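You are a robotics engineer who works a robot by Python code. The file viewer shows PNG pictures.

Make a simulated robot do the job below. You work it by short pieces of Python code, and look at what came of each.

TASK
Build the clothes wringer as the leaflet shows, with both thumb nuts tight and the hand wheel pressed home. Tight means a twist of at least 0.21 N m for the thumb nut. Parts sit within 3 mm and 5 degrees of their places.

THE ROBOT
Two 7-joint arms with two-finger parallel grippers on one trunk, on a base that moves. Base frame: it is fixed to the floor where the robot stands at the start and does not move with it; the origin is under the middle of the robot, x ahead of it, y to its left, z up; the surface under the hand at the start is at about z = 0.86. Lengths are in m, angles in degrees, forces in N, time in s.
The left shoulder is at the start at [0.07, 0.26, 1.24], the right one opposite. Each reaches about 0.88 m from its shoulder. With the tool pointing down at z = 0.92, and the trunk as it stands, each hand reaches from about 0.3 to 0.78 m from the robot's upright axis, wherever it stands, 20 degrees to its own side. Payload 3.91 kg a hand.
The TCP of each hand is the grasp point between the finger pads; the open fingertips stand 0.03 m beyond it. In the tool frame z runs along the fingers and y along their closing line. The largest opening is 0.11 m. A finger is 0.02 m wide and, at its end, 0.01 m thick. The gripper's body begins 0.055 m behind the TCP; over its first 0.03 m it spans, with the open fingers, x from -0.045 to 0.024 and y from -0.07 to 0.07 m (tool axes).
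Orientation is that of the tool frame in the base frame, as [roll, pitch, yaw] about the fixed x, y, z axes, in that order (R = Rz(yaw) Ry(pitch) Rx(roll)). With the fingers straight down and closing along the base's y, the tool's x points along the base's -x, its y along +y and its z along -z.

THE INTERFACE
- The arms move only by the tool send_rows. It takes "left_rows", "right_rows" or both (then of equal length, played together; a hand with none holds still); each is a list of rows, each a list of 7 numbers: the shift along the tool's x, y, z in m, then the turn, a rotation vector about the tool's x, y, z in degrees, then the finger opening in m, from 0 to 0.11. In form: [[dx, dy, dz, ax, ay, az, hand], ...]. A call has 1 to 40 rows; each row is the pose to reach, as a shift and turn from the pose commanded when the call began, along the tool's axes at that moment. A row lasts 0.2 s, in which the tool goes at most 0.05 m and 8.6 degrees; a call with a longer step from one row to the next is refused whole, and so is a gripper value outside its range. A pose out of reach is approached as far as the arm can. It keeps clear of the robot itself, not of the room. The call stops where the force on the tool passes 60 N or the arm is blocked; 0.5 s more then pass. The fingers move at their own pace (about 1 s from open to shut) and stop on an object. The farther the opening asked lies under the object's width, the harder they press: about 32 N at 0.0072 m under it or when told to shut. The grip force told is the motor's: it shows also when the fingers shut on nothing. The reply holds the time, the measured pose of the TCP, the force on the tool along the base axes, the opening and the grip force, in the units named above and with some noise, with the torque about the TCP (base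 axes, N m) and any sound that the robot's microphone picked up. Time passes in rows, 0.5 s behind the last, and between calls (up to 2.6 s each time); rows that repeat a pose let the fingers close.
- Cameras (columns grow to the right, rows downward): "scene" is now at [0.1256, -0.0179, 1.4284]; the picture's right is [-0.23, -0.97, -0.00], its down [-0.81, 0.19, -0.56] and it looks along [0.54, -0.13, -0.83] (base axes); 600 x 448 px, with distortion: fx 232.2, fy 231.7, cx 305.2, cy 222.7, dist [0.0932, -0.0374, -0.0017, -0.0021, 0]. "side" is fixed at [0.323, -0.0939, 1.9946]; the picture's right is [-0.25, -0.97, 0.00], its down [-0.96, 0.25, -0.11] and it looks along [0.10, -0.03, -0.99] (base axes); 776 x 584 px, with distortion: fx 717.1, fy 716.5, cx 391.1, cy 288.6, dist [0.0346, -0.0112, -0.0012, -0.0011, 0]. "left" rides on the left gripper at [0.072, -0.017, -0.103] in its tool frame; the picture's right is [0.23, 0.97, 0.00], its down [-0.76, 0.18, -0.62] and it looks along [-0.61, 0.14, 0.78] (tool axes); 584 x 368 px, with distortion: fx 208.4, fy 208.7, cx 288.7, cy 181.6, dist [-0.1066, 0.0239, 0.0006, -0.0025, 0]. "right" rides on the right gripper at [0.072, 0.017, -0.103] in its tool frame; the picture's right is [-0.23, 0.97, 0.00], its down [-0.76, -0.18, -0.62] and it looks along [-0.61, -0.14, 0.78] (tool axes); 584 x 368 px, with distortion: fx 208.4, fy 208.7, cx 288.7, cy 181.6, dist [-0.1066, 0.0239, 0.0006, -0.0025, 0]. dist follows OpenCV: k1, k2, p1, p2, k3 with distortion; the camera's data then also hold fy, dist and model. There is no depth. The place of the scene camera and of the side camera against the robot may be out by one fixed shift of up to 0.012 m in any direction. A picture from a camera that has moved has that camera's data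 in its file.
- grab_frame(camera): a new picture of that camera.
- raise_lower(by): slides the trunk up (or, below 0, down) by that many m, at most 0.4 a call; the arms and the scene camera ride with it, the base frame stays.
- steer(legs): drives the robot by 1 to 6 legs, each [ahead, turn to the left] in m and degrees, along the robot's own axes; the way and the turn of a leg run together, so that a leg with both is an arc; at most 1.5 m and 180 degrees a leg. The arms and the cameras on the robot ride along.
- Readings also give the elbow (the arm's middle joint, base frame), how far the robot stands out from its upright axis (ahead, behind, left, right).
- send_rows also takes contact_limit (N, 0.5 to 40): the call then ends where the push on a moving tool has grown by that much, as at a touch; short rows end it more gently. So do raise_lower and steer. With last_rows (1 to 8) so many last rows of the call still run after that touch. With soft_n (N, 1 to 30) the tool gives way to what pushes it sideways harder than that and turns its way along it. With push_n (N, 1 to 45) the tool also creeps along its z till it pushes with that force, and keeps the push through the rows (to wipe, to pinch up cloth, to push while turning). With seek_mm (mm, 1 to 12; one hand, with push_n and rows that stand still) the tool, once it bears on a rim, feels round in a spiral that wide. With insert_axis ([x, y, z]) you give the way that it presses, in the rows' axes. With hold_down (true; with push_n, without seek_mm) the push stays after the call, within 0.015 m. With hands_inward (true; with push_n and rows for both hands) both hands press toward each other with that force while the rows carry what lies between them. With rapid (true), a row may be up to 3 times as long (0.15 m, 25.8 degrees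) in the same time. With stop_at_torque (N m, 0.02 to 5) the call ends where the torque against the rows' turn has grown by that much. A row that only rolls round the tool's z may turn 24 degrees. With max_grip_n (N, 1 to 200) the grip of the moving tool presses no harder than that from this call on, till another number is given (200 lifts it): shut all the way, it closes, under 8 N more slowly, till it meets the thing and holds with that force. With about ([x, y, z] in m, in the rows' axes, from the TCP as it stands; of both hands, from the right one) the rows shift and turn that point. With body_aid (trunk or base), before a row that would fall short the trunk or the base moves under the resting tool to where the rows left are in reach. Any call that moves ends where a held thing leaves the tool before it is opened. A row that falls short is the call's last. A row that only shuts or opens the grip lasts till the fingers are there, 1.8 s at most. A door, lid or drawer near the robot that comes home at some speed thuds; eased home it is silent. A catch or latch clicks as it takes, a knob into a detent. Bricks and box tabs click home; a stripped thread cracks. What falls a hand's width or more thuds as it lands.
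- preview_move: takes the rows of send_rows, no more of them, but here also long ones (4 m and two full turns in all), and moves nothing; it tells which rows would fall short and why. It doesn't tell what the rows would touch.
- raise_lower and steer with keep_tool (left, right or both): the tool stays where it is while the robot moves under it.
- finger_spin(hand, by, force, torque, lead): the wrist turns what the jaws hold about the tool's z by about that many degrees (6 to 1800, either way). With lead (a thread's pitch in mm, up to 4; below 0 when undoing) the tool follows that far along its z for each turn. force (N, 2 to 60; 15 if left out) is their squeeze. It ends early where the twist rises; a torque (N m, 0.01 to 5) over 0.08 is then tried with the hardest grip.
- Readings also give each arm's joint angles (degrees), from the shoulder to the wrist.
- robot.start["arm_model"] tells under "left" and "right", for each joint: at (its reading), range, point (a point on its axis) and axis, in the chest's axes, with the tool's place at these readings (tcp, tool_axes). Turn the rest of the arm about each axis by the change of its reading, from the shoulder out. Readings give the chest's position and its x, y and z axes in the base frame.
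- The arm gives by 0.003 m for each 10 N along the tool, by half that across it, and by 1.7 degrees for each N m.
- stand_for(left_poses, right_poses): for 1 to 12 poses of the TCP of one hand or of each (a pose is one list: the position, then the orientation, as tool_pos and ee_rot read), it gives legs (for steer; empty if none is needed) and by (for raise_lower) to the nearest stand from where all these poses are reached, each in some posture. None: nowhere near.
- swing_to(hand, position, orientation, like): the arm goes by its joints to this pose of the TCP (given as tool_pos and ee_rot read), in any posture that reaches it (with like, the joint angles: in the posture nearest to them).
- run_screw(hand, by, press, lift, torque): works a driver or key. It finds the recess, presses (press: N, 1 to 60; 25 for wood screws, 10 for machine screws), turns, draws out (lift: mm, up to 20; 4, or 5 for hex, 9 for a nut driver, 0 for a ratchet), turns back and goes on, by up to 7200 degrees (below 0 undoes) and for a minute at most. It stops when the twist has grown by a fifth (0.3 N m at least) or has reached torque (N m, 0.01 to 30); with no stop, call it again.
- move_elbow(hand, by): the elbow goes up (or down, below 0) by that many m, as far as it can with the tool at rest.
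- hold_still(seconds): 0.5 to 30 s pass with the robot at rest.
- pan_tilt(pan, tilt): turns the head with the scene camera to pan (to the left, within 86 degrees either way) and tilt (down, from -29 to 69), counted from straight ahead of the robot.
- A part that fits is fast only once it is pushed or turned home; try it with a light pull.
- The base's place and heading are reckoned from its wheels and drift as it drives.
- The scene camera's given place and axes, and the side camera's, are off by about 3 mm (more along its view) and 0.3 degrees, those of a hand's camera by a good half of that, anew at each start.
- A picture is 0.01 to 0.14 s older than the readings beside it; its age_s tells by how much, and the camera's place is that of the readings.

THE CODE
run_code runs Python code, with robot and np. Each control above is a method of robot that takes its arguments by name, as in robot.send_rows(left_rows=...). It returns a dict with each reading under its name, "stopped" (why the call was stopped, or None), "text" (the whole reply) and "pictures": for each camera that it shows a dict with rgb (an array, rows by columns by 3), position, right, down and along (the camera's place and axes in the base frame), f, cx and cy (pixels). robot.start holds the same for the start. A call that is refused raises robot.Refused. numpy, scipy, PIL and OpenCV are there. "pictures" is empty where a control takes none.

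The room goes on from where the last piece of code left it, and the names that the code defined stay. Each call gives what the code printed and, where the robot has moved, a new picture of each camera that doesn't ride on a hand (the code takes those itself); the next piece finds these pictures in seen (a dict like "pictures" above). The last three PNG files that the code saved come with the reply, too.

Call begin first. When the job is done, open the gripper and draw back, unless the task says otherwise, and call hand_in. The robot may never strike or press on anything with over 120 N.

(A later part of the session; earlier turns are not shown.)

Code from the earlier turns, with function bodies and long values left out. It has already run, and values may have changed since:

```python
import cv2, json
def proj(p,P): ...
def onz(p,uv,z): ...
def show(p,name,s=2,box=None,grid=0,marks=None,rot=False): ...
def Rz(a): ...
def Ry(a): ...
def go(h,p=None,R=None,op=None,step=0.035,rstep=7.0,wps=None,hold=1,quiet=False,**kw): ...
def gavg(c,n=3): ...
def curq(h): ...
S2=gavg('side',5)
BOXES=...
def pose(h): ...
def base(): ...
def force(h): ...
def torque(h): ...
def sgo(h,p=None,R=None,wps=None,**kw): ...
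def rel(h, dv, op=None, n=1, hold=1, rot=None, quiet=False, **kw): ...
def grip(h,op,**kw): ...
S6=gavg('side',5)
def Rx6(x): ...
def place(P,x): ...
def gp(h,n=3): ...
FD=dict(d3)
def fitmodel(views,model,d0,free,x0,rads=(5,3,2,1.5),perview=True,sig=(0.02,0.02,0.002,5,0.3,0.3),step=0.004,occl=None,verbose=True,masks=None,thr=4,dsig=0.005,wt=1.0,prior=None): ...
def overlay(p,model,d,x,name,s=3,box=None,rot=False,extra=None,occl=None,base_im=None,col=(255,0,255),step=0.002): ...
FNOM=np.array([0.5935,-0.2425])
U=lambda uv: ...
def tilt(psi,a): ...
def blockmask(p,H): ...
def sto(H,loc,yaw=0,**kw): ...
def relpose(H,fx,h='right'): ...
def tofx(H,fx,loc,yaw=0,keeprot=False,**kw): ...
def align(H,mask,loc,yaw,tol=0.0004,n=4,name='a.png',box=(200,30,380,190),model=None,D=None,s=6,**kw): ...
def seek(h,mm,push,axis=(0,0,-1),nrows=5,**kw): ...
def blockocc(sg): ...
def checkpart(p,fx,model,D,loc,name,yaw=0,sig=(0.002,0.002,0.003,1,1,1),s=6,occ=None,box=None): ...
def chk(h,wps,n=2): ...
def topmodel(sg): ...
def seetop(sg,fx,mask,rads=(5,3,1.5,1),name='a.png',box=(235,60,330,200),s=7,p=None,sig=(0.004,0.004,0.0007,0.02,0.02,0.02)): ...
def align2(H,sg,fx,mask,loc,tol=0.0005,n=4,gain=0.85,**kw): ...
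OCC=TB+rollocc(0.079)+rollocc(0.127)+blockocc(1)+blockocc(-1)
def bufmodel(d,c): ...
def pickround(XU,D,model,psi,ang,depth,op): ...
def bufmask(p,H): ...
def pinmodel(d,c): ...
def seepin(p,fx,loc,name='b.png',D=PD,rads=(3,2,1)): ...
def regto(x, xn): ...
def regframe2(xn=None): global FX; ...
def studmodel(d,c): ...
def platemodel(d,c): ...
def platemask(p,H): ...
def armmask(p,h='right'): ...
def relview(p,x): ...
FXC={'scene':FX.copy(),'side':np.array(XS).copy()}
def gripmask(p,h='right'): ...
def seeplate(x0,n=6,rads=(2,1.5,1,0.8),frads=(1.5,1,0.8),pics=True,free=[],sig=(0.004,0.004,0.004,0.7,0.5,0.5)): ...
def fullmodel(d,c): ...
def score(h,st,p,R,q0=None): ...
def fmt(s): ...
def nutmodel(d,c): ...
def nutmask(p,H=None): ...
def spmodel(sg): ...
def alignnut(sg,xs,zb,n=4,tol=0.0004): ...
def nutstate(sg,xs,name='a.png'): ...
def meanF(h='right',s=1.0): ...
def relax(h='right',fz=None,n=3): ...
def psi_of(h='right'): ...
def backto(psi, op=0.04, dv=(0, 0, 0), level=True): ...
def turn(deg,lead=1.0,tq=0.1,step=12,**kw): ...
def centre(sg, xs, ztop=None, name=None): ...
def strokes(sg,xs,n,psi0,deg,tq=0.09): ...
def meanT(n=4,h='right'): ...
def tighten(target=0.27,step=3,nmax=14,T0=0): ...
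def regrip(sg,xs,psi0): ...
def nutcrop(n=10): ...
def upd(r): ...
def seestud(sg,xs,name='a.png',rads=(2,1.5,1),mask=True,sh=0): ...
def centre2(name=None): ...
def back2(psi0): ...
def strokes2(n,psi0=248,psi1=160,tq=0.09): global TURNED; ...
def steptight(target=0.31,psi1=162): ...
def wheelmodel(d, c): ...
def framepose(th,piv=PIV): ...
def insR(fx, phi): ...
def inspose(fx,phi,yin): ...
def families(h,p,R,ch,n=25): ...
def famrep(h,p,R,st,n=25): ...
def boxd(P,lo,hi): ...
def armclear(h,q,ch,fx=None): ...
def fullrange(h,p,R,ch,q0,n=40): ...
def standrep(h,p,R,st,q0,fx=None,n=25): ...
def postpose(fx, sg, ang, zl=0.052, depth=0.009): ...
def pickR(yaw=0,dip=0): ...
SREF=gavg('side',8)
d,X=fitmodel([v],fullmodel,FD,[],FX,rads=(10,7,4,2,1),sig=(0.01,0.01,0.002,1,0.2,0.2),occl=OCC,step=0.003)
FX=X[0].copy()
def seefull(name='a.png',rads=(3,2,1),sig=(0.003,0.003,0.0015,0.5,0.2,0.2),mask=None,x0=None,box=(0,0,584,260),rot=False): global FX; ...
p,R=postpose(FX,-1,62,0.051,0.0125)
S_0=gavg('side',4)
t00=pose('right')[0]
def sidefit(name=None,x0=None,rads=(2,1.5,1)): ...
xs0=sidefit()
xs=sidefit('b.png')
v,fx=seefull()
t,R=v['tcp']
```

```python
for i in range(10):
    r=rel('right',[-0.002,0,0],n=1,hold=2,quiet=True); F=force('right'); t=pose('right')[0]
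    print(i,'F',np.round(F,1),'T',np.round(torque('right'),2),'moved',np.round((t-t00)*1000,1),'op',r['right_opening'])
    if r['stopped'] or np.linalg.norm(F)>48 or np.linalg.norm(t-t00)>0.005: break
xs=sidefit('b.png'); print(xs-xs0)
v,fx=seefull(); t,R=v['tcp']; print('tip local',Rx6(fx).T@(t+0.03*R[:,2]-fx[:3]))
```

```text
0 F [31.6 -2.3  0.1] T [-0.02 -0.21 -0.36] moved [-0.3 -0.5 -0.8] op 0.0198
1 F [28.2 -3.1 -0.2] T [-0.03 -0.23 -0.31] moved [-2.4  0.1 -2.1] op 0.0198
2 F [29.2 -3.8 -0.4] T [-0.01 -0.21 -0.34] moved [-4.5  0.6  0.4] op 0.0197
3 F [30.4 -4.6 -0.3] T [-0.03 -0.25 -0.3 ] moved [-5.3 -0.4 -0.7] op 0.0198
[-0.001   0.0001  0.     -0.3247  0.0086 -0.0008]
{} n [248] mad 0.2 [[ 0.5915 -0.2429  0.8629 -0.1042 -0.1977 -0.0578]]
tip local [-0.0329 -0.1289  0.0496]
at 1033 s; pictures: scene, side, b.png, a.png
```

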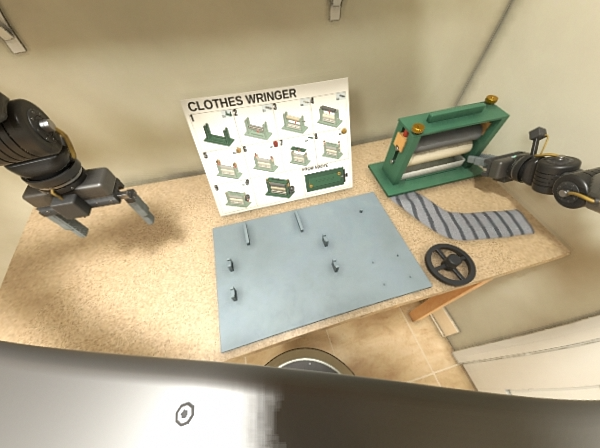

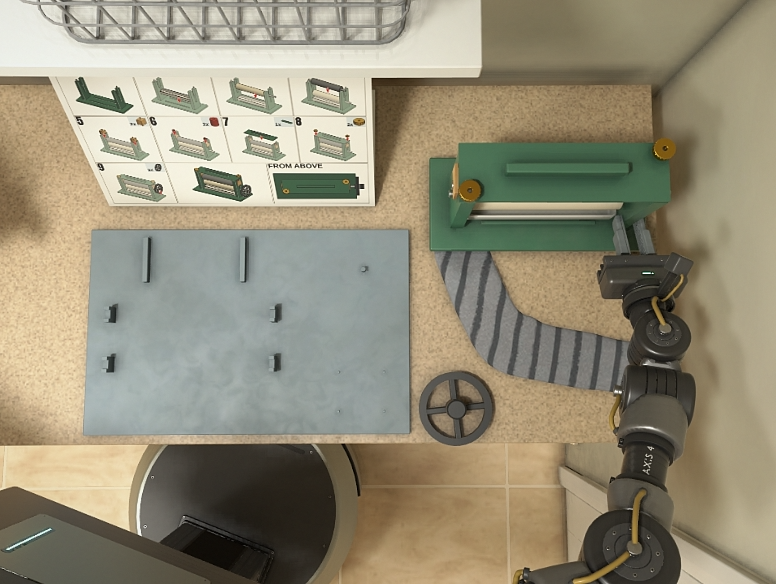

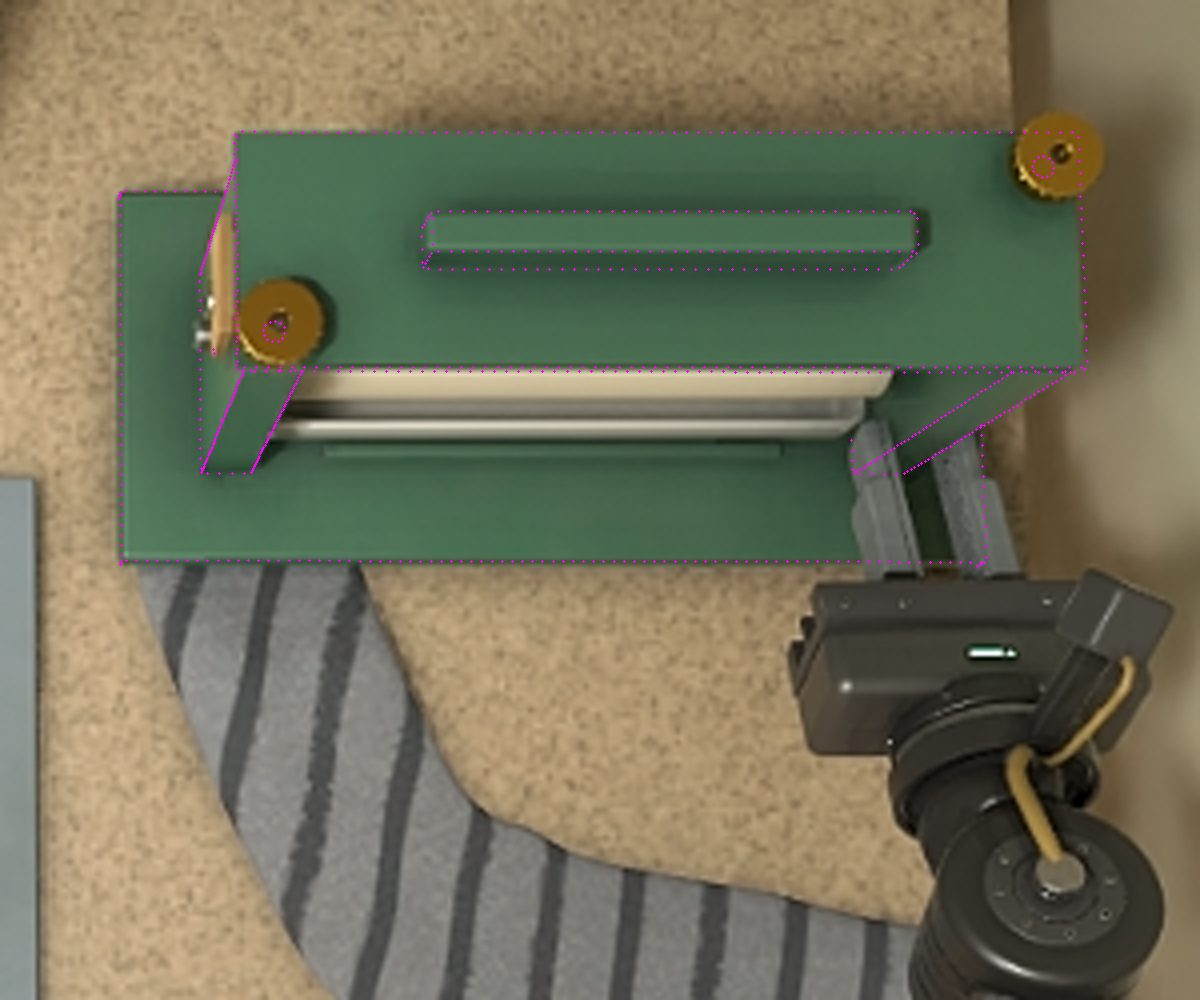

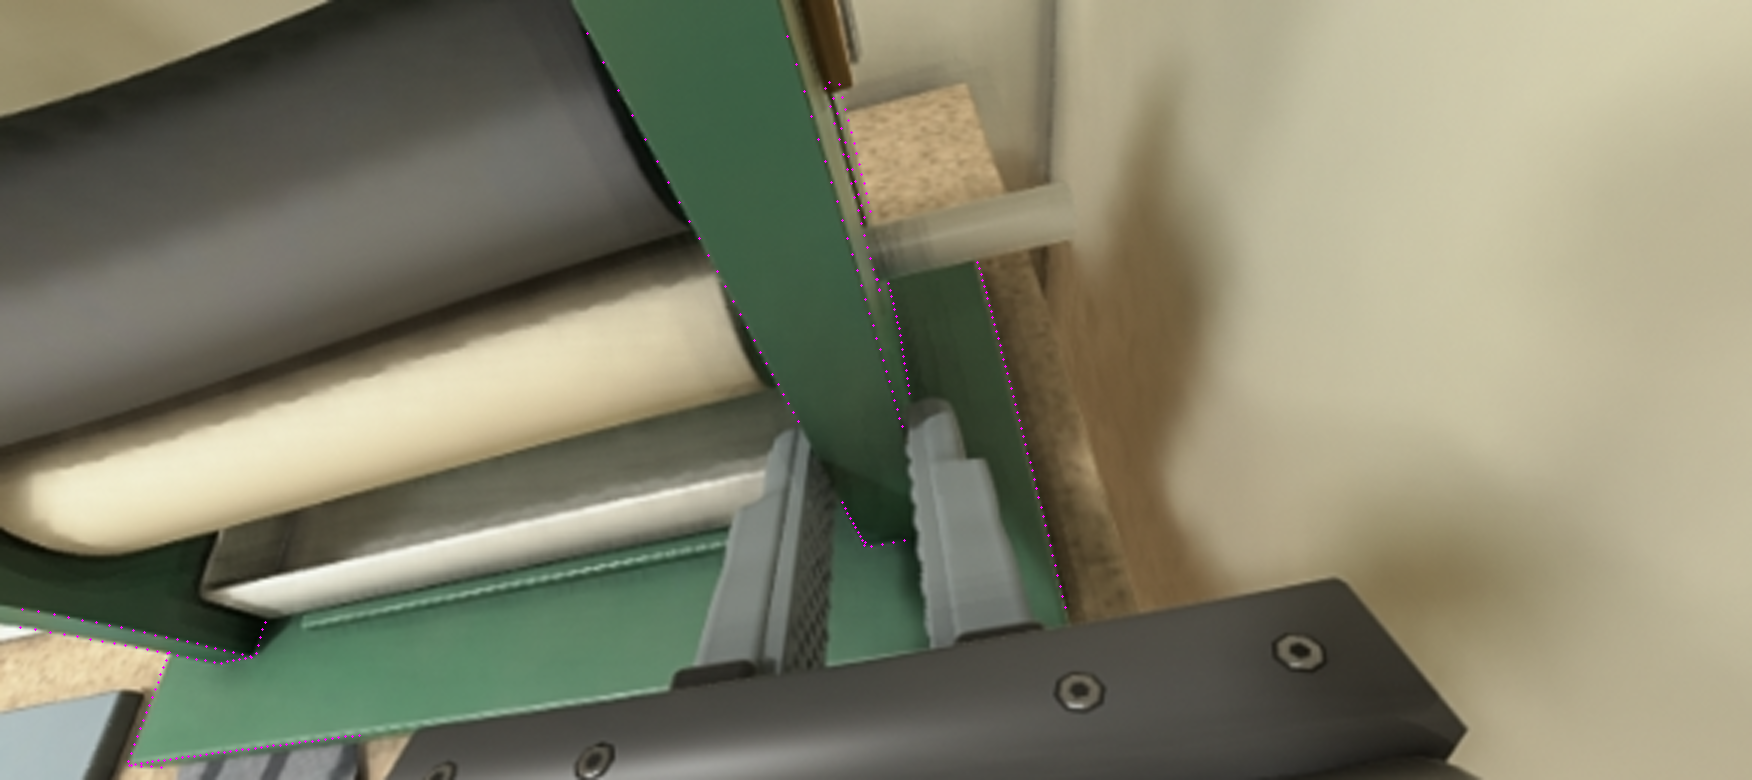

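```python
S_1=gavg('side',8)
r=rel('right',[0.014,0,0],n=4,hold=2); relax(n=2); grip('right',0.036)
S_2=gavg('side',8)
def localshift(a,b,box):
    x0,y0,x1,y1=box; A=a['rgb'][y0:y1,x0:x1].astype(np.float32).mean(2); B=b['rgb'][y0:y1,x0:x1].astype(np.float32).mean(2)
    W=np.eye(2,3,dtype=np.float32); 
    try: cc,W=cv2.findTransformECC(A,B,W,cv2.MOTION_TRANSLATION,(3,200,1e-6),None,1); return np.round(W[:,2],2)
    except Exception as e: return None
for nm,box in dict(rightnut=(651,136,680,163),leftnut=(458,176,484,202),baseFL=(425,238,440,256),baseBL=(425,153,445,165),leaflet=(280,170,370,205)).items():
    print(nm,'SREF->S0',localshift(SREF,S_0,box),'S0->loaded',localshift(S_0,S_1,box),'S0->now',localshift(S_0,S_2,box), 'S2->now', localshift(S2,S_2,box) if 'base' in nm or 'leaf' in nm else '', 'S6->now',localshift(S6,S_2,box) if 'BL' in nm or 'leaf' in nm else '')
```

```text
[r] p=[ 0.5319 -0.3717  0.927 ] z=[ 0.885  0.001 -0.465] x=[0.465 0.001 0.885] F=[ 6.6  2.9 -0.9] T=[-0.02 -0.35 -0.23] op=0.0198 gf=32.0 el=[ 0.12 -0.26  1.17] q=[  78   48 -116   55    8   15  -84] {'wall': 0.032}  
F [5.45 2.48 0.13]
F [2.99 2.11 0.01]
[r] p=[ 0.5298 -0.3715  0.9263] z=[ 0.88   0.002 -0.476] x=[ 0.476 -0.003  0.88 ] F=[ 0.1 -0.2  0.8] T=[ 0.   -0.01 -0.04] op=0.0359 gf=0.1 el=[ 0.11 -0.26  1.17] q=[  78   49 -116   55    7   15  -84] {'wall': 0.031}  
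rightnut SREF->S0 [-0.02 -0.03] S0->loaded [-0.12  0.54] S0->now [-0.02  0.19] S2->now  S6->now 
leftnut SREF->S0 [-0.07 -0.14] S0->loaded [0.   0.28] S0->now [-0.01 -0.11] S2->now  S6->now 
baseFL SREF->S0 [-5.94 -2.6 ] S0->loaded [-0.13 -0.05] S0->now [-0.08 -0.09] S2->now [-0.13 -0.33] S6->now 
baseBL SREF->S0 [0.02 0.02] S0->loaded [0.03 0.  ] S0->now [ 0.06 -0.02] S2->now [ 0.11 -0.6 ] S6->now [ 0.19 -0.1 ]
leaflet SREF->S0 [ 0.01 -0.02] S0->loaded [0. 0.] S0->now [ 0. -0.] S2->now [ 0.02 -0.1 ] S6->now [-0.   -0.02]
at 1038 s; pictures: scene, side
```

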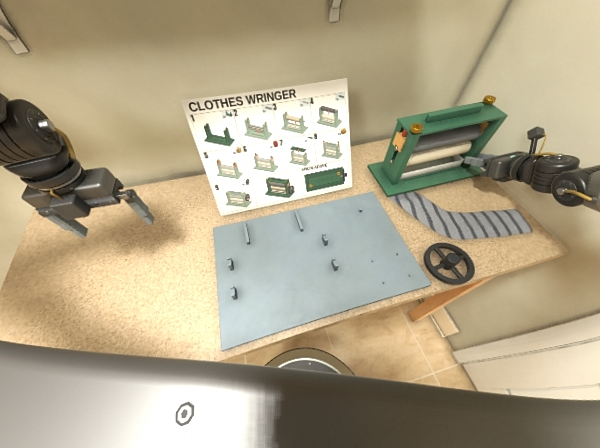

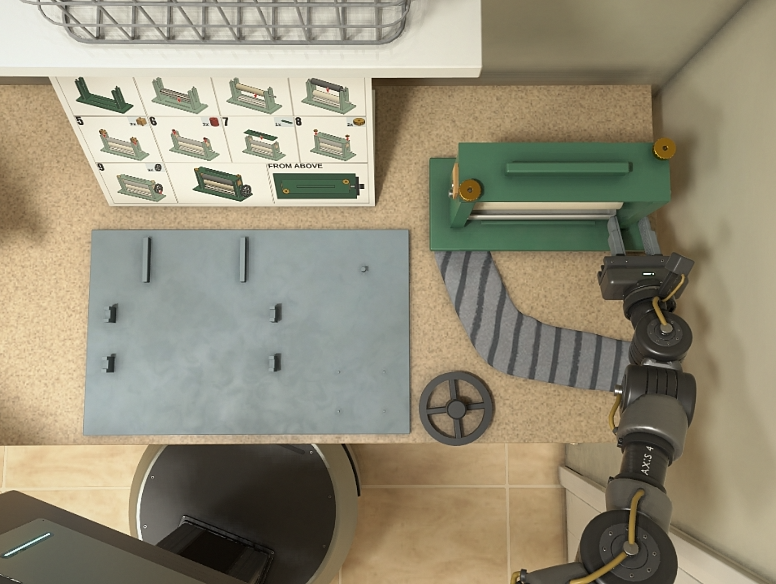

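```python
FX=np.r_[FNOM,0.8617,0,0,0]
v,fx=seefull(None)
p,R=postpose(FX,-1,62,0.051,0.0125); r=go('right',p,R,hold=3,contact_limit=5)
grip('right',0.0); t00=pose('right')[0]; S_0=gavg('side',6)
u=np.array([-np.cos(np.radians(38)),0,np.sin(np.radians(38))])
for i in range(14):
    r=rel('right',np.array([-0.0016,0,0.00085]),n=1,hold=2,quiet=True); F=force('right'); t=pose('right')[0]
    print(i,'F',np.round(F,1),'|F| %.1f'%np.linalg.norm(F),'T',np.round(torque('right'),2),'moved',np.round((t-t00)*1000,1),'op',r['right_opening'])
    if r['stopped'] or np.linalg.norm(F)>40 or np.linalg.norm(t-t00)>0.005: break
S_1=gavg('side',6); print('nuts',localshift(S_0,S_1,(651,136,680,163)),localshift(S_0,S_1,(458,176,484,202)))
v,fx=seefull(None); t,R=v['tcp']; print('tip local',Rx6(fx).T@(t+0.03*R[:,2]-fx[:3]))
```

```text
{} n [270] mad 0.19 [[ 0.5918 -0.242   0.8618 -0.2652  0.0202 -0.0278]]
[r] p=[ 0.5363 -0.3712  0.9278] z=[ 0.885 -0.    -0.466] x=[0.466 0.001 0.885] F=[ 0.1 -0.4 -0.6] T=[-0.02  0.04  0.03] op=0.0359 gf=0.1 el=[ 0.12 -0.26  1.17] q=[  78   48 -115   53    8   15  -83] {'wall': 0.032}  
[r] p=[ 0.5364 -0.3716  0.9276] z=[ 0.884 -0.002 -0.468] x=[0.468 0.002 0.884] F=[-0.6 -0.7  0.8] T=[ 0.02  0.01 -0.16] op=0.0199 gf=31.9 el=[ 0.12 -0.26  1.17] q=[  78   48 -115   53    8   15  -83] {'wall': 0.032}  
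0 F [ 2.3 -1.4 -0.1] |F| 2.7 T [ 0.12 -0.01 -0.09] moved [0. 0. 0.] op 0.0199
1 F [ 7.9 -1.9 -1.1] |F| 8.2 T [ 0.05 -0.05 -0.21] moved [0. 0. 0.] op 0.0199
2 F [ 8.8 -0.2 -4.2] |F| 9.8 T [ 0.12 -0.07 -0.13] moved [0.  0.  0.1] op 0.0199
3 F [12.1 -1.9 -2.9] |F| 12.6 T [ 0.04 -0.08 -0.24] moved [0. 0. 0.] op 0.0199
4 F [16.8 -0.8 -6. ] |F| 17.9 T [ 0.08 -0.1  -0.26] moved [-0.   0.1  0. ] op 0.0199
5 F [19.5 -3.1 -6.6] |F| 20.8 T [ 0.03 -0.08 -0.27] moved [-0.   0.1  0. ] op 0.0199
6 F [22.3 -5.5 -7.6] |F| 24.2 T [ 0.01 -0.11 -0.28] moved [-0.   0.1  0. ] op 0.0199
7 F [27.6 -4.4 -9.5] |F| 29.5 T [ 0.04 -0.11 -0.3 ] moved [-0.   0.1  0. ] op 0.0199
8 F [ 29.4  -6.1 -12.4] |F| 32.5 T [ 0.01 -0.11 -0.29] moved [-0.1  0.1  0. ] op 0.0199
9 F [ 26.8  -6.  -10.3] |F| 29.3 T [ 0.03 -0.03 -0.25] moved [-0.2  0.1  1.4] op 0.0198
10 F [30.4 -6.4 -6.4] |F| 31.7 T [ 0.05 -0.04 -0.3 ] moved [-1.6  0.8  1.6] op 0.0199
11 F [29.9 -7.7 -7.2] |F| 31.7 T [ 0.13 -0.01 -0.26] moved [-3.3  0.2  1.6] op 0.0198
12 F [ 28.3  -5.8 -13.1] |F| 31.7 T [ 0.04 -0.06 -0.18] moved [-4.7  0.3  1.8] op 0.0199
nuts [0.   0.13] [-0.06  0.  ]
{} n [244] mad 0.23 [[ 0.5917 -0.2429  0.8621 -0.2755 -0.1901 -0.014 ]]
tip local [-0.0329 -0.1288  0.0528]
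at 1050 s; pictures: scene, side
```

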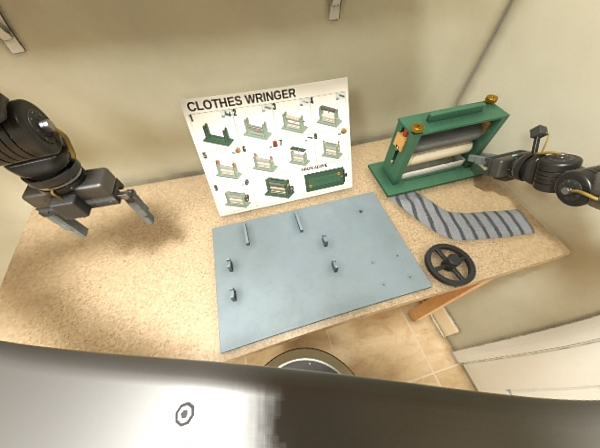

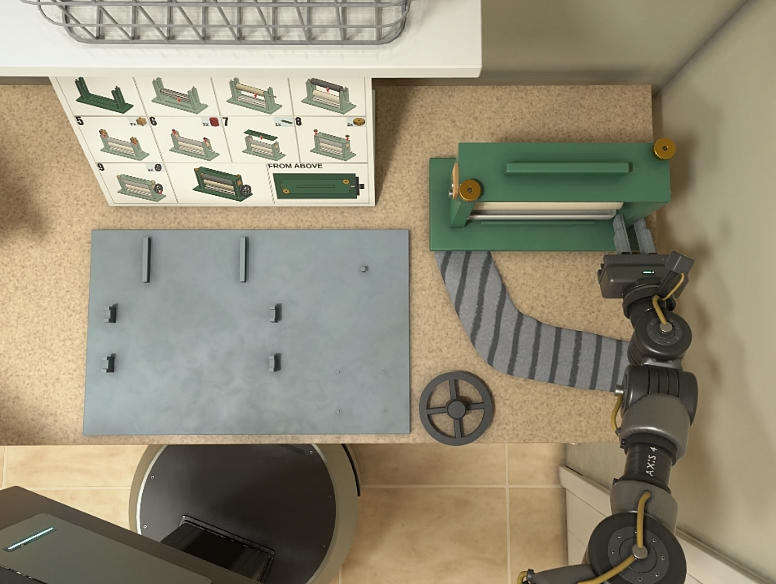

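```python
r=rel('right',[0.014,0,-0.003],n=4,hold=2); relax(fz=0,n=2); grip('right',0.036)
t,R=pose('right'); r=rel('right',-0.04*R[:,2],n=4,hold=1,contact_limit=5)
FX=np.r_[0.592,-0.2425,0.8617,-0.15,0,0]
p,R=postpose(FX,1,62,0.036,-0.03); p0_,_=postpose(FX,0,62,0.05,-0.04)
print(standrep('right',p,R,(*base(),1.24),curq('right'),FX))
r=sgo('right',wps=[(p0_,R),(p,R)],op=0.0,hold=3,contact_limit=6); print(armclear('right',curq('right'),None,FX))
v,fx=seefull(); t,R=v['tcp']; print('tip local',Rx6(fx).T@(t+0.03*R[:,2]-fx[:3]))
```

```text
[r] p=[ 0.5318 -0.3712  0.9296] z=[ 0.882 -0.003 -0.471] x=[ 0.471 -0.002  0.882] F=[ 6.  -0.6 -6.5] T=[ 0.09 -0.01 -0.16] op=0.0199 gf=31.8 el=[ 0.11 -0.27  1.17] q=[  78   49 -115   56    7   14  -84] {'wall': 0.033}  
F [ 5.03 -1.05 -6.24]
F [ 1.6   0.48 -5.14]
[r] p=[ 0.5316 -0.3706  0.9303] z=[ 0.882 -0.003 -0.471] x=[ 0.471 -0.002  0.882] F=[-0.3  0.  -0.1] T=[ 0.01 -0.02 -0.03] op=0.0361 gf=0.2 el=[ 0.12 -0.27  1.17] q=[  78   49 -115   56    7   14  -84] {'wall': 0.032}  
[r] p=[ 0.4955 -0.3702  0.9497] z=[ 0.885 -0.006 -0.465] x=[0.465 0.001 0.885] F=[ 0.2  0.5 -0.3] T=[ 0.02 -0.01 -0.05] op=0.0361 gf=0.1 el=[ 0.07 -0.28  1.19] q=[  82   56 -116   67    6   10  -86] {'wall': 0.032}  
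q [  28   41  -38  105  -22  -36 -121] m 39 el [ 0.03 -0.2   0.99] best {'wall': 0.216, 'table': 0.053, 'shelf': 0.431, 'frame': 0.103} worst {'wall': 0.149, 'table': 0.024, 'shelf': 0.405, 'frame': 0.103} j7 [-159.  -81.]
[r] p=[ 0.494  -0.1168  0.912 ] z=[ 0.881  0.003 -0.473] x=[0.473 0.002 0.881] F=[-0.4  0.4 -0.1] T=[-0.01  0.02  0.01] op=0.0 gf=25.0 el=[ 0.11 -0.26  1.16] q=[  76   50 -116  104   11  -34  -93] {'table': 0.046}  
{'wall': 0.14868628103224912, 'table': 0.05438921680287871, 'shelf': 0.430065258589706, 'frame': 0.10330442706444949}
{} n [238] mad 0.21 [[ 0.5928 -0.2455  0.8619 -0.2026  0.0048  0.0098]]
tip local [-0.0728  0.1285  0.0359]
at 1069 s; pictures: scene, side, a.png
```

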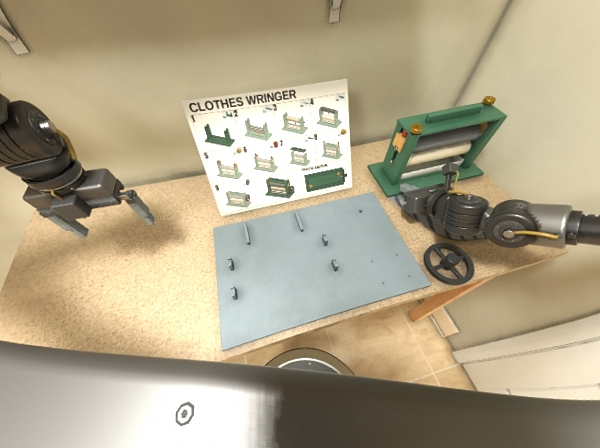

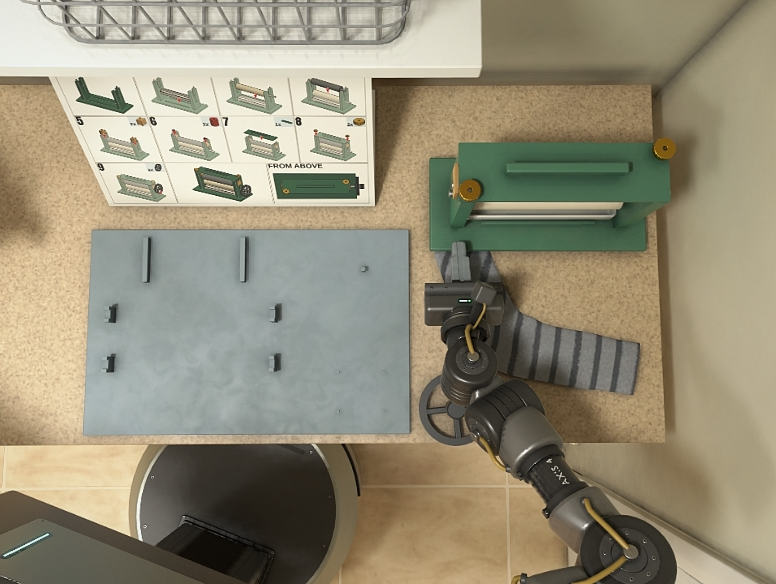

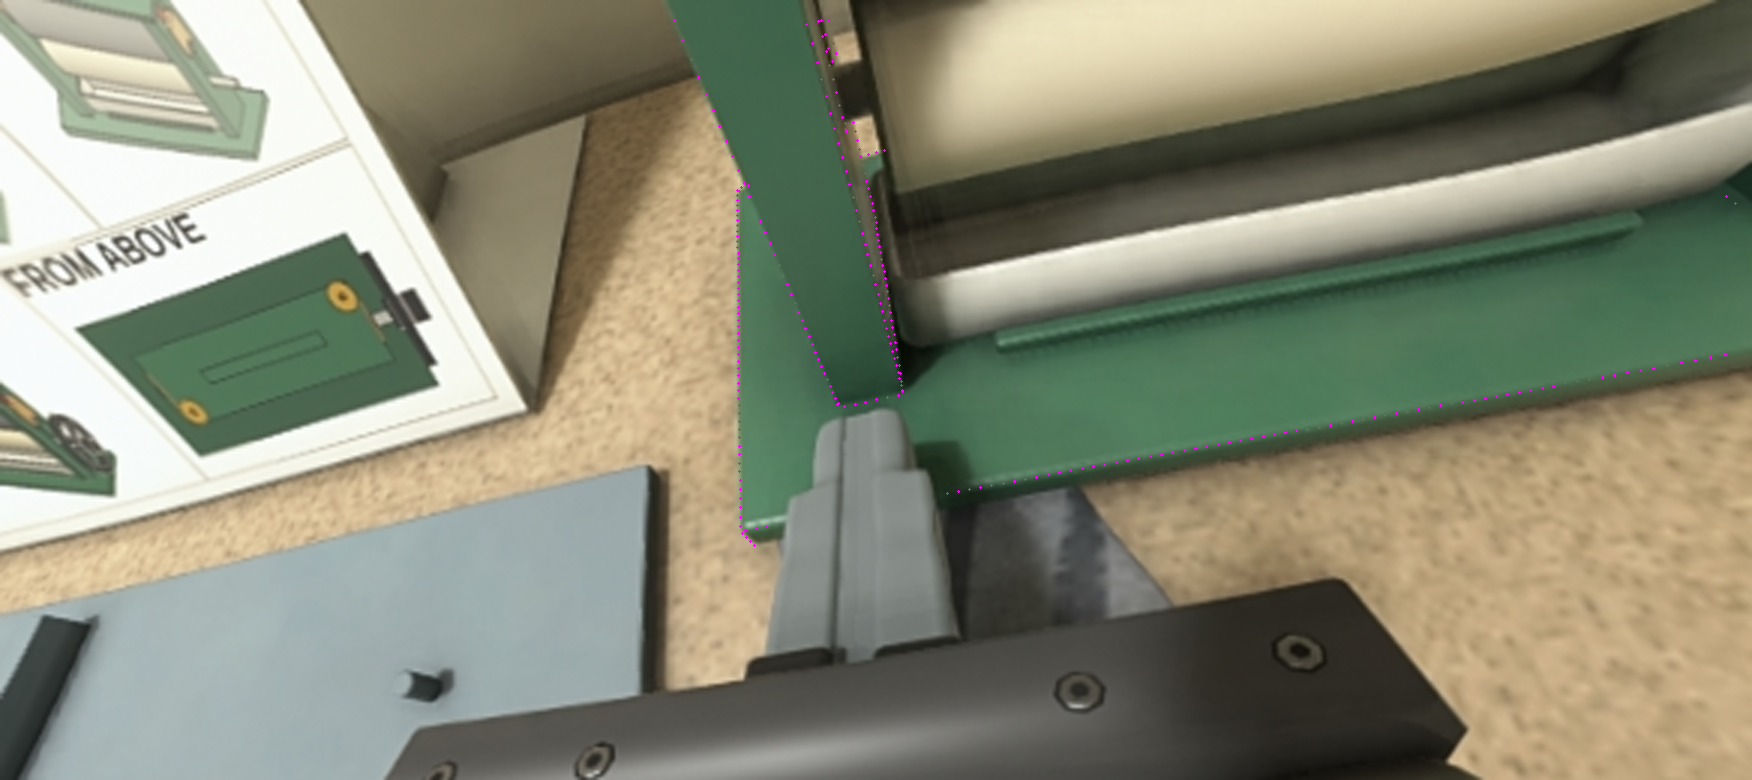

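```python
r=rel('right',[0.032,0.0005,0],n=16,hold=1,contact_limit=4); t00=pose('right')[0]; S_0=gavg('side',6)
for i in range(18):
    r=rel('right',np.array([0.002,0,0]),n=1,hold=2,quiet=True); F=force('right'); t=pose('right')[0]
    print(i,'F',np.round(F,1),'|F| %.1f'%np.linalg.norm(F),'T',np.round(torque('right'),2),'moved',np.round((t-t00)*1000,1))
    if r['stopped'] or np.linalg.norm(F)>50 or t[0]-t00[0]>0.0045: break
S_1=gavg('side',6); print('nuts R,L',localshift(S_0,S_1,(651,136,680,163)),localshift(S_0,S_1,(458,176,484,202)),'baseBL',localshift(S_0,S_1,(423,150,445,168)))
```

```text
[r] p=[ 0.5221 -0.1136  0.9133] z=[ 0.881  0.003 -0.473] x=[0.473 0.002 0.881] F=[-1.4 -0.6  0.3] T=[ 0.01 -0.02 -0.03] op=0.0 gf=25.3 el=[ 0.13 -0.25  1.16] q=[  76   46 -114  100    8  -33  -90] {'table': 0.047} STOP:stopped in row 16 (right hand): the force on the tool changed by as much as was asked; the commanded pose now  
0 F [-5.7  1.8  0.7] |F| 6.1 T [-0.   -0.03  0.02] moved [0.1 0.  0. ]
1 F [-9.3  1.9  0.8] |F| 9.5 T [ 0.01 -0.02  0.06] moved [0.1 0.  0. ]
2 F [-13.7   2.    0.8] |F| 13.8 T [0.01 0.   0.  ] moved [0.2 0.1 0.1]
3 F [-15.1   1.6   1.2] |F| 15.2 T [ 0.    0.   -0.03] moved [0.4 0.1 0.1]
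4 F [-18.5   1.    1.5] |F| 18.6 T [0.02 0.05 0.  ] moved [0.5 0.1 0.1]
5 F [-24.7   1.5   3.7] |F| 25.0 T [-0.01  0.06  0.03] moved [ 0.4  1.7 -0.3]
6 F [-27.5   1.1   2.5] |F| 27.6 T [-0.02  0.06  0.01] moved [ 0.4  1.9 -0.2]
7 F [-31.2   0.8   3. ] |F| 31.4 T [-0.    0.09 -0.02] moved [ 0.5  1.9 -0.2]
8 F [-20.1   5.1   1.7] |F| 20.8 T [ 0.03 -0.    0.11] moved [ 9.1  3.4 -1.1]
nuts R,L [-0.94 -0.46] [-2.26 -6.94] baseBL [ 0.31 -6.67]
at 1080 s; pictures: scene, side
```

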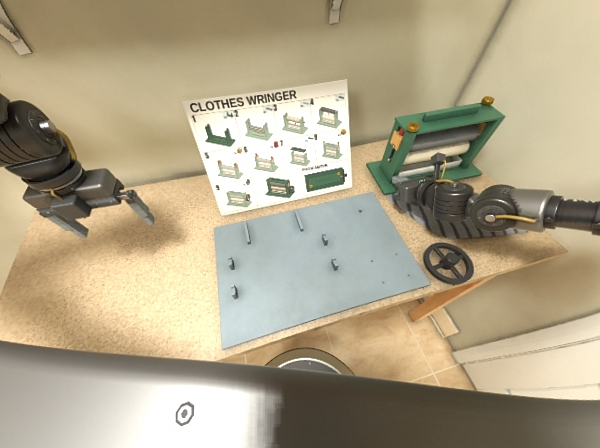

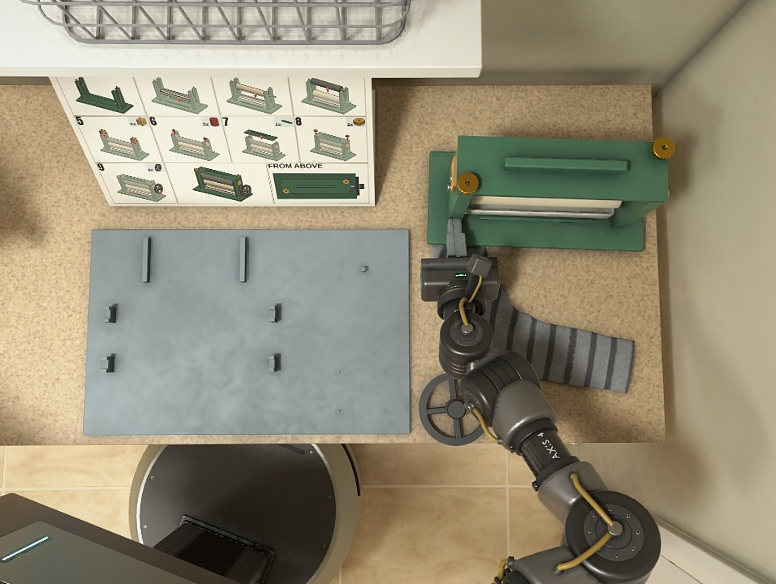

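```python
r=rel('right',[-0.03,0,0],n=6,hold=1)
t,R=pose('right'); r=sgo('right',wps=[(t+[-0.04,0,0.06],R),(np.array([0.36,0.08,1.04]),tilt(180,45))])
S_3=gavg('side',8)
xa=sidefit(None,x0=FXC['side']+[0.005,0.001,0,-1.7,0,0],rads=(4,2,1.5,1)); print(xa)
d,Xr=fitmodel([SREF],fullmodel,FD,[],FXC['side'],rads=(1.5,1),occl=OCC,sig=(0.01,0.01,0.0003,3,0.05,0.05),step=0.003); xr=Xr[0]
# where would sock points go if fixed to the frame?
def warpref(a,xa_,xb_,z=0.86):
    H,W=a['rgb'].shape[:2]; yy,xx=np.mgrid[230:420,410:670]; uv=np.c_[xx.ravel(),yy.ravel()].astype(float)
    P=onz(a,uv,z); L=(P-xb_[:3])@Rz(xb_[3]); Q=L@Rz(xa_[3]).T+xa_[:3]; Q[:,2]=z; m=proj(a,Q).astype(np.float32).reshape(190,260,2)
    return cv2.remap(a['rgb'],m[...,0],m[...,1],cv2.INTER_CUBIC)
Wp=warpref(S_2,xr,xa); cur=S_3['rgb'][230:420,410:670]
for nm,(x0,y0,x1,y1) in dict(toe=(205,100,235,170),mid=(100,85,150,150),elbow=(55,70,100,135),cuff=(30,30,85,70)).items():
    print(nm,'residual px',localshift({'rgb':Wp},{'rgb':cur},(x0,y0,x1,y1)),'raw',localshift({'rgb':S_2['rgb'][230:420,410:670]},{'rgb':cur},(x0,y0,x1,y1)))
show(np.vstack([Wp,cur]),'a.png',3)
```

```text
[r] p=[ 0.5112 -0.1131  0.9131] z=[ 0.882  0.004 -0.471] x=[0.471 0.003 0.882] F=[-0.1 -0.5 -0.8] T=[-0.01  0.02  0.01] op=0.0 gf=25.2 el=[ 0.12 -0.26  1.16] q=[  76   48 -114  102    9  -34  -92] {'table': 0.047}  
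no ik
Traceback (most recent call last):
  File "code174", line 2, in <module>
    t,R=pose('right'); r=sgo('right',wps=[(t+[-0.04,0,0.06],R),(np.array([0.36,0.08,1.04]),tilt(180,45))])
                         ~~~^^^^^^^^^^^^^^^^^^^^^^^^^^^^^^^^^^^^^^^^^^^^^^^^^^^^^^^^^^^^^^^^^^^^^^^^^^^^^^
  File "code33", line 18, in sgo
    assert chk(h,w) and ok(h,wps=w),'unsafe'
           ^^^^^^^^^^^^^^^^^^^^^^^^
AssertionError: unsafe
at 1082 s; pictures: scene, side
```

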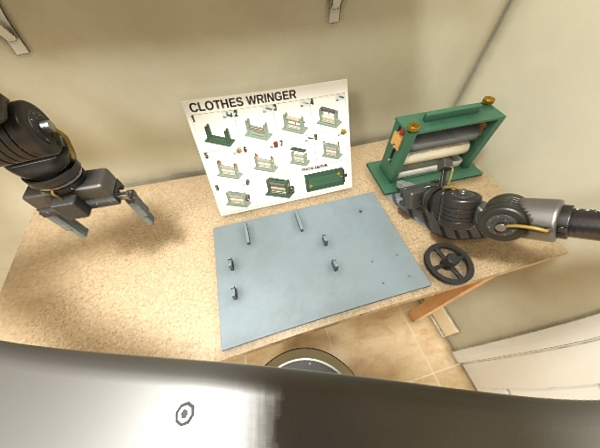

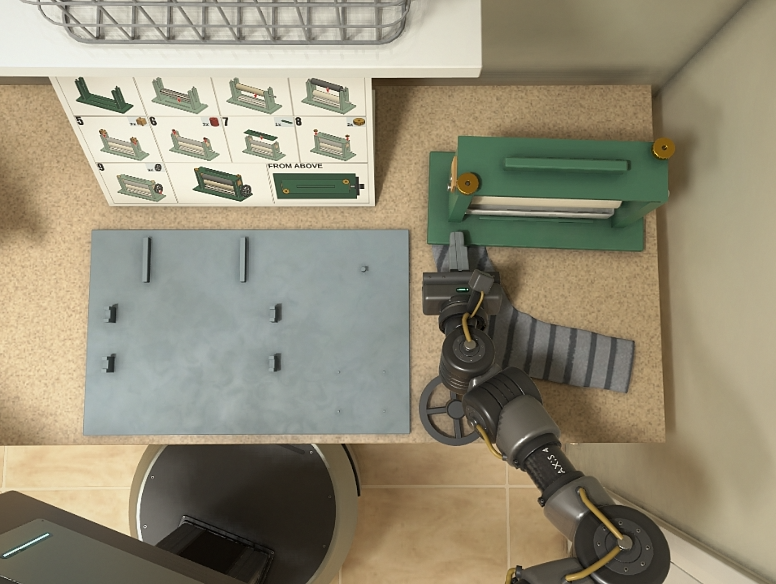

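```python
t,R=pose('right'); r=sgo('right',wps=[(t+[-0.03,-0.02,0.05],R),(np.array([0.44,-0.33,1.04]),tilt(180,55))])
S_3=gavg('side',8)
xa=sidefit(None,x0=FXC['side']+[0.005,0.001,0,-1.7,0,0],rads=(4,2,1.5,1)); print(xa)
d,Xr=fitmodel([SREF],fullmodel,FD,[],FXC['side'],rads=(1.5,1),occl=OCC,sig=(0.01,0.01,0.0003,3,0.05,0.05),step=0.003); xr=Xr[0]
def warpref(a,xa_,xb_,z=0.86):
    H,W=a['rgb'].shape[:2]; yy,xx=np.mgrid[230:420,410:670]; uv=np.c_[xx.ravel(),yy.ravel()].astype(float)
    P=onz(a,uv,z); L=(P-xb_[:3])@Rz(xb_[3]); Q=L@Rz(xa_[3]).T+xa_[:3]; Q[:,2]=z; m=proj(a,Q).astype(np.float32).reshape(190,260,2)
    return cv2.remap(a['rgb'],m[...,0],m[...,1],cv2.INTER_CUBIC)
Wp=warpref(S_2,xr,xa); cur=S_3['rgb'][230:420,410:670]
for nm,(x0,y0,x1,y1) in dict(mid=(100,85,150,150),elbow=(55,70,100,135),cuff=(30,30,85,70)).items():
    print(nm,'residual px',localshift({'rgb':Wp},{'rgb':cur},(x0,y0,x1,y1)),'raw',localshift({'rgb':S_2['rgb'][230:420,410:670]},{'rgb':cur},(x0,y0,x1,y1)))
show(np.vstack([Wp,cur]),'a.png',3)
```

```text
[r] p=[ 0.4382 -0.3322  1.0417] z=[ 0.818  0.    -0.575] x=[ 0.575 -0.001  0.818] F=[0.1 0.5 0.2] T=[-0.01 -0.02  0.01] op=0.0 gf=24.6 el=[-0.   -0.3   1.25] q=[  98   69 -112   91  -21    1  -88]   
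[ 0.6002 -0.2413  0.8583 -2.0694  0.1     0.4322]
{} n [700] mad 0.16 [[ 0.5947 -0.2433  0.8582 -0.0953  0.0979  0.4475]]
mid residual px [1.1 0.3] raw None
elbow residual px [0.68 1.06] raw None
cuff residual px [-0.41  1.32] raw None
at 1084 s; pictures: scene, side, a.png
```

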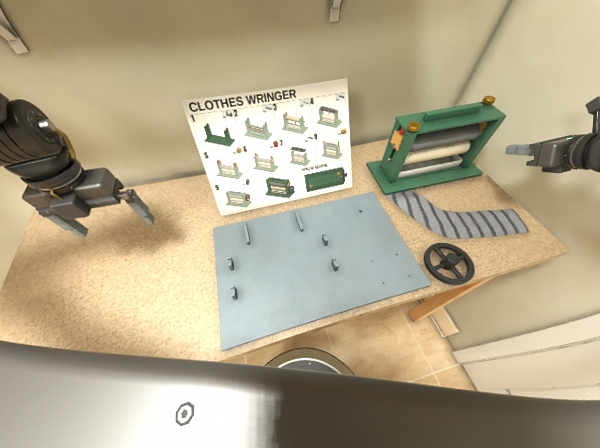

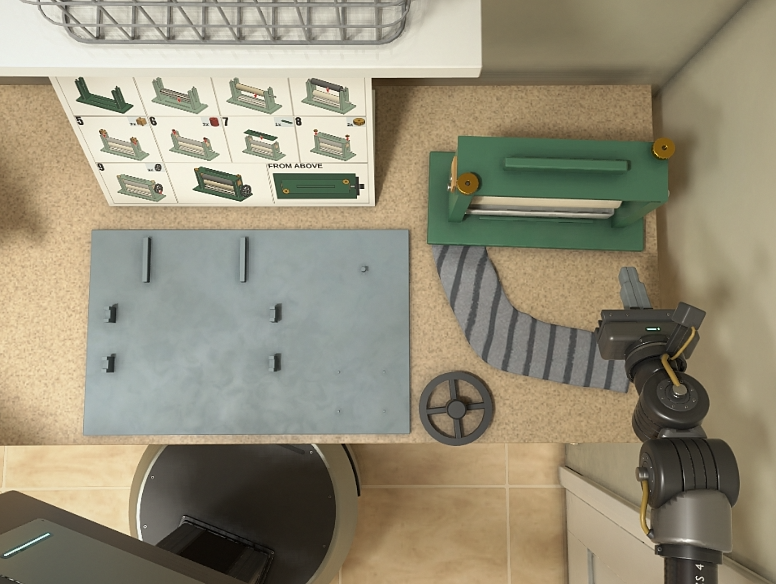

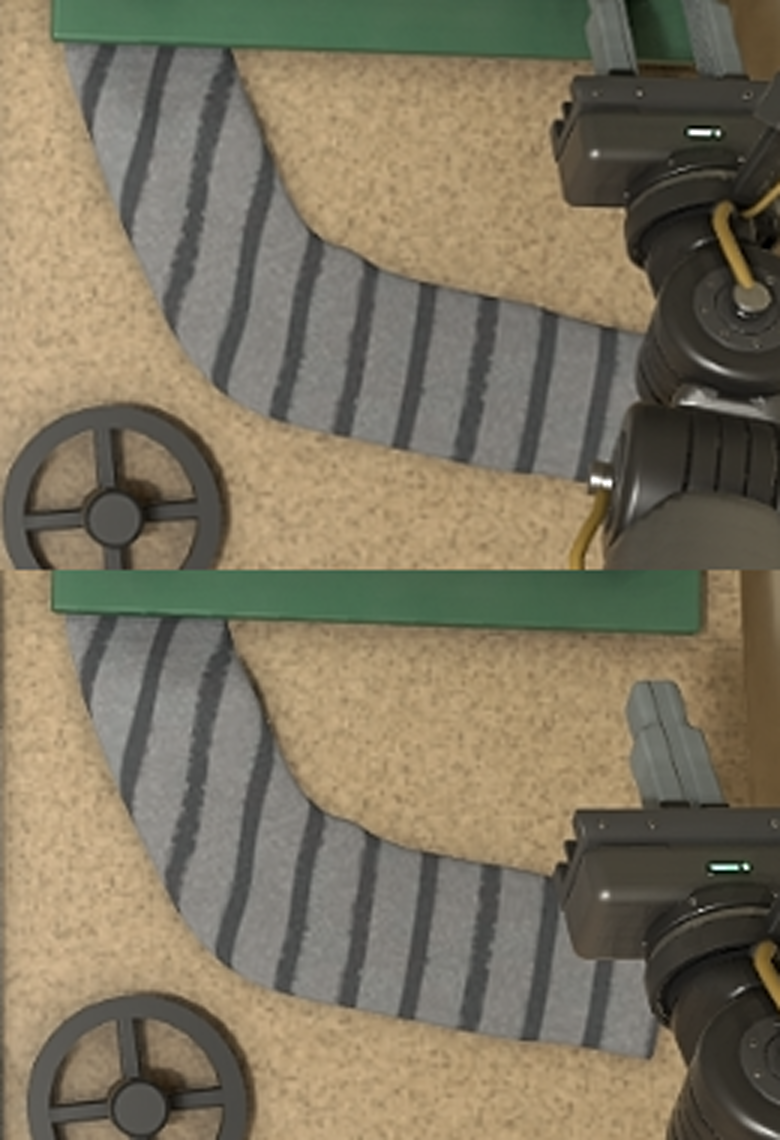

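```python
FX=np.r_[0.598,-0.2415,0.8617,-2.1,0,0]
def shaftpose(fx,phi,lean,yg=0.172,beyond=0.012):
    R=insR(fx,phi)@Ry(-lean); g=place([0,-yg,0.0786],fx); return g-(0.03-beyond)*R[:,2],R
p,R=shaftpose(FX,33,8); print(p,R[:,2],R[:,0])
def handpts(t,R,op):
    B={'finger':([-0.013,-op/2-0.02,-0.056],[0.013,op/2+0.02,0.0]),'tip':([-0.0105,-op/2-0.011,0.0],[0.0105,op/2+0.011,0.03]),'body':([-0.045,-0.07,-0.085],[0.024,0.07,-0.055]),'body2':([-0.05,-0.06,-0.125],[0.04,0.06,-0.085]),'cam':([0.04,-0.008,-0.135],[0.115,0.045,-0.078])}
    out={}
    for k,(lo,hi) in B.items():
        g=[np.linspace(a,b,7) for a,b in zip(lo,hi)]; out[k]=np.array(np.meshgrid(*g)).reshape(3,-1).T@R.T+t
    return out
def handclear(t,R,op,fx):
    res={}
    for k,P in handpts(t,R,op).items():
        L=(P-fx[:3])@Rx6(fx)
        df=min(boxd(L,[-0.041,-0.1445,0],[0.041,0.1445,0.215]).min(),boxd(L,[-0.075,-0.171,0],[0.075,0.171,0.012]).min())
        res[k]=(round(float(P[:,1].min()+0.488),3),round(float(df),3),round(float(boxd(P,*BOXES['table']).min()),3))
    return res
st=(*base(),1.24); print('(wall,frame,table)')
P0=place([-0.075,0.171,0],FX)[:2]
def rotabout(fx,piv,th): 
    c=piv+Rz(-th)[:2,:2]@(fx[:2]-piv); return np.r_[c,fx[2],fx[3]-th,0,0]
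for th in (0,10,20):
    fx_=rotabout(FX,P0,th); p,R=shaftpose(fx_,33,8); print(th,fx_,handclear(p,R,0.028,fx_)); print('    ',standrep('right',p,R,st,[40,50,-35,60,-20,-10,150],fx_))
for th in (12,16,20):
    fx_=rotabout(FX,P0,th); p,R=inspose(fx_,25,0.19); print('ins',th,handclear(p,R,0.03,fx_)); print('    ',standrep('right',p,R,st,[40,50,-35,60,-20,-10,150],fx_))
```

```text
[ 0.5768 -0.4103  0.95  ] [ 0.8249 -0.1695 -0.5393] [ 0.1529  0.9853 -0.0758]
(wall,frame,table)
0 [ 0.598  -0.2415  0.8617 -2.1     0.      0.    ] {'finger': (0.064, 0.004, 0.061), 'tip': (0.062, 0.015, 0.052), 'body': (0.041, 0.0, 0.059), 'body2': (0.042, 0.007, 0.082), 'cam': (0.129, 0.001, 0.117)}
     q [ 70  38 -70  34 -27   7 153] m 32 el [ 0.17 -0.23  1.14] best {'wall': 0.046, 'table': 0.099, 'shelf': 0.41, 'frame': 0.016} worst {'wall': 0.046, 'table': 0.099, 'shelf': 0.371, 'frame': 0.016} j7 [  7. 170.]
10 [  0.5668  -0.2508   0.8617 -12.1      0.       0.    ] {'finger': (0.058, 0.004, 0.061), 'tip': (0.053, 0.015, 0.052), 'body': (0.041, 0.0, 0.059), 'body2': (0.047, 0.007, 0.082), 'cam': (0.131, 0.001, 0.117)}
     q [ 53  48 -45  61 -29 -18 152] m 54 el [ 0.09 -0.25  1.09] best {'wall': 0.059, 'table': 0.099, 'shelf': 0.443, 'frame': 0.016} worst {'wall': 0.059, 'table': 0.068, 'shelf': 0.399, 'frame': 0.016} j7 [ 15. 170.]
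20 [  0.5345  -0.2545   0.8617 -22.1      0.       0.    ] {'finger': (0.064, 0.004, 0.061), 'tip': (0.055, 0.015, 0.052), 'body': (0.053, 0.0, 0.059), 'body2': (0.064, 0.007, 0.082), 'cam': (0.142, 0.001, 0.117)}
     q [ 42  55 -40  79 -27 -33 162] m 57 el [ 0.02 -0.26  1.08] best {'wall': 0.081, 'table': 0.099, 'shelf': 0.449, 'frame': 0.016} worst {'wall': 0.081, 'table': 0.031, 'shelf': 0.419, 'frame': 0.016} j7 [ 20. 170.]
ins 12 {'finger': (0.012, 0.054, 0.057), 'tip': (0.009, 0.053, 0.054), 'body': (-0.01, 0.046, 0.048), 'body2': (-0.007, 0.043, 0.069), 'cam': (0.08, 0.027, 0.114)}
     q [ 52  49 -44  49 -26   4 147] m 46 el [ 0.08 -0.26  1.1 ] best {'wall': 0.003, 'table': 0.084, 'shelf': 0.505, 'frame': 0.056} worst {'wall': 0.003, 'table': 0.079, 'shelf': 0.417, 'frame': 0.056} j7 [ 22. 170.]
ins 16 {'finger': (0.015, 0.054, 0.056), 'tip': (0.01, 0.053, 0.054), 'body': (-0.004, 0.046, 0.048), 'body2': (0.001, 0.043, 0.069), 'cam': (0.086, 0.027, 0.114)}
     q [ 45  54 -41  61 -22  -4 153] m 58 el [ 0.03 -0.26  1.09] best {'wall': 0.013, 'table': 0.084, 'shelf': 0.517, 'frame': 0.056} worst {'wall': 0.013, 'table': 0.073, 'shelf': 0.423, 'frame': 0.056} j7 [ 27. 170.]
ins 20 {'finger': (0.02, 0.054, 0.056), 'tip': (0.014, 0.053, 0.053), 'body': (0.004, 0.046, 0.048), 'body2': (0.011, 0.043, 0.069), 'cam': (0.094, 0.027, 0.114)}
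     q [ 36  56 -32  70 -21 -11 154] m 62 el [ 0.   -0.26  1.07] best {'wall': 0.025, 'table': 0.084, 'shelf': 0.519, 'frame': 0.056} worst {'wall': 0.025, 'table': 0.059, 'shelf': 0.431, 'frame': 0.056} j7 [ 33. 170.]
at 1084 s; pictures: none, as the robot has not moved
```

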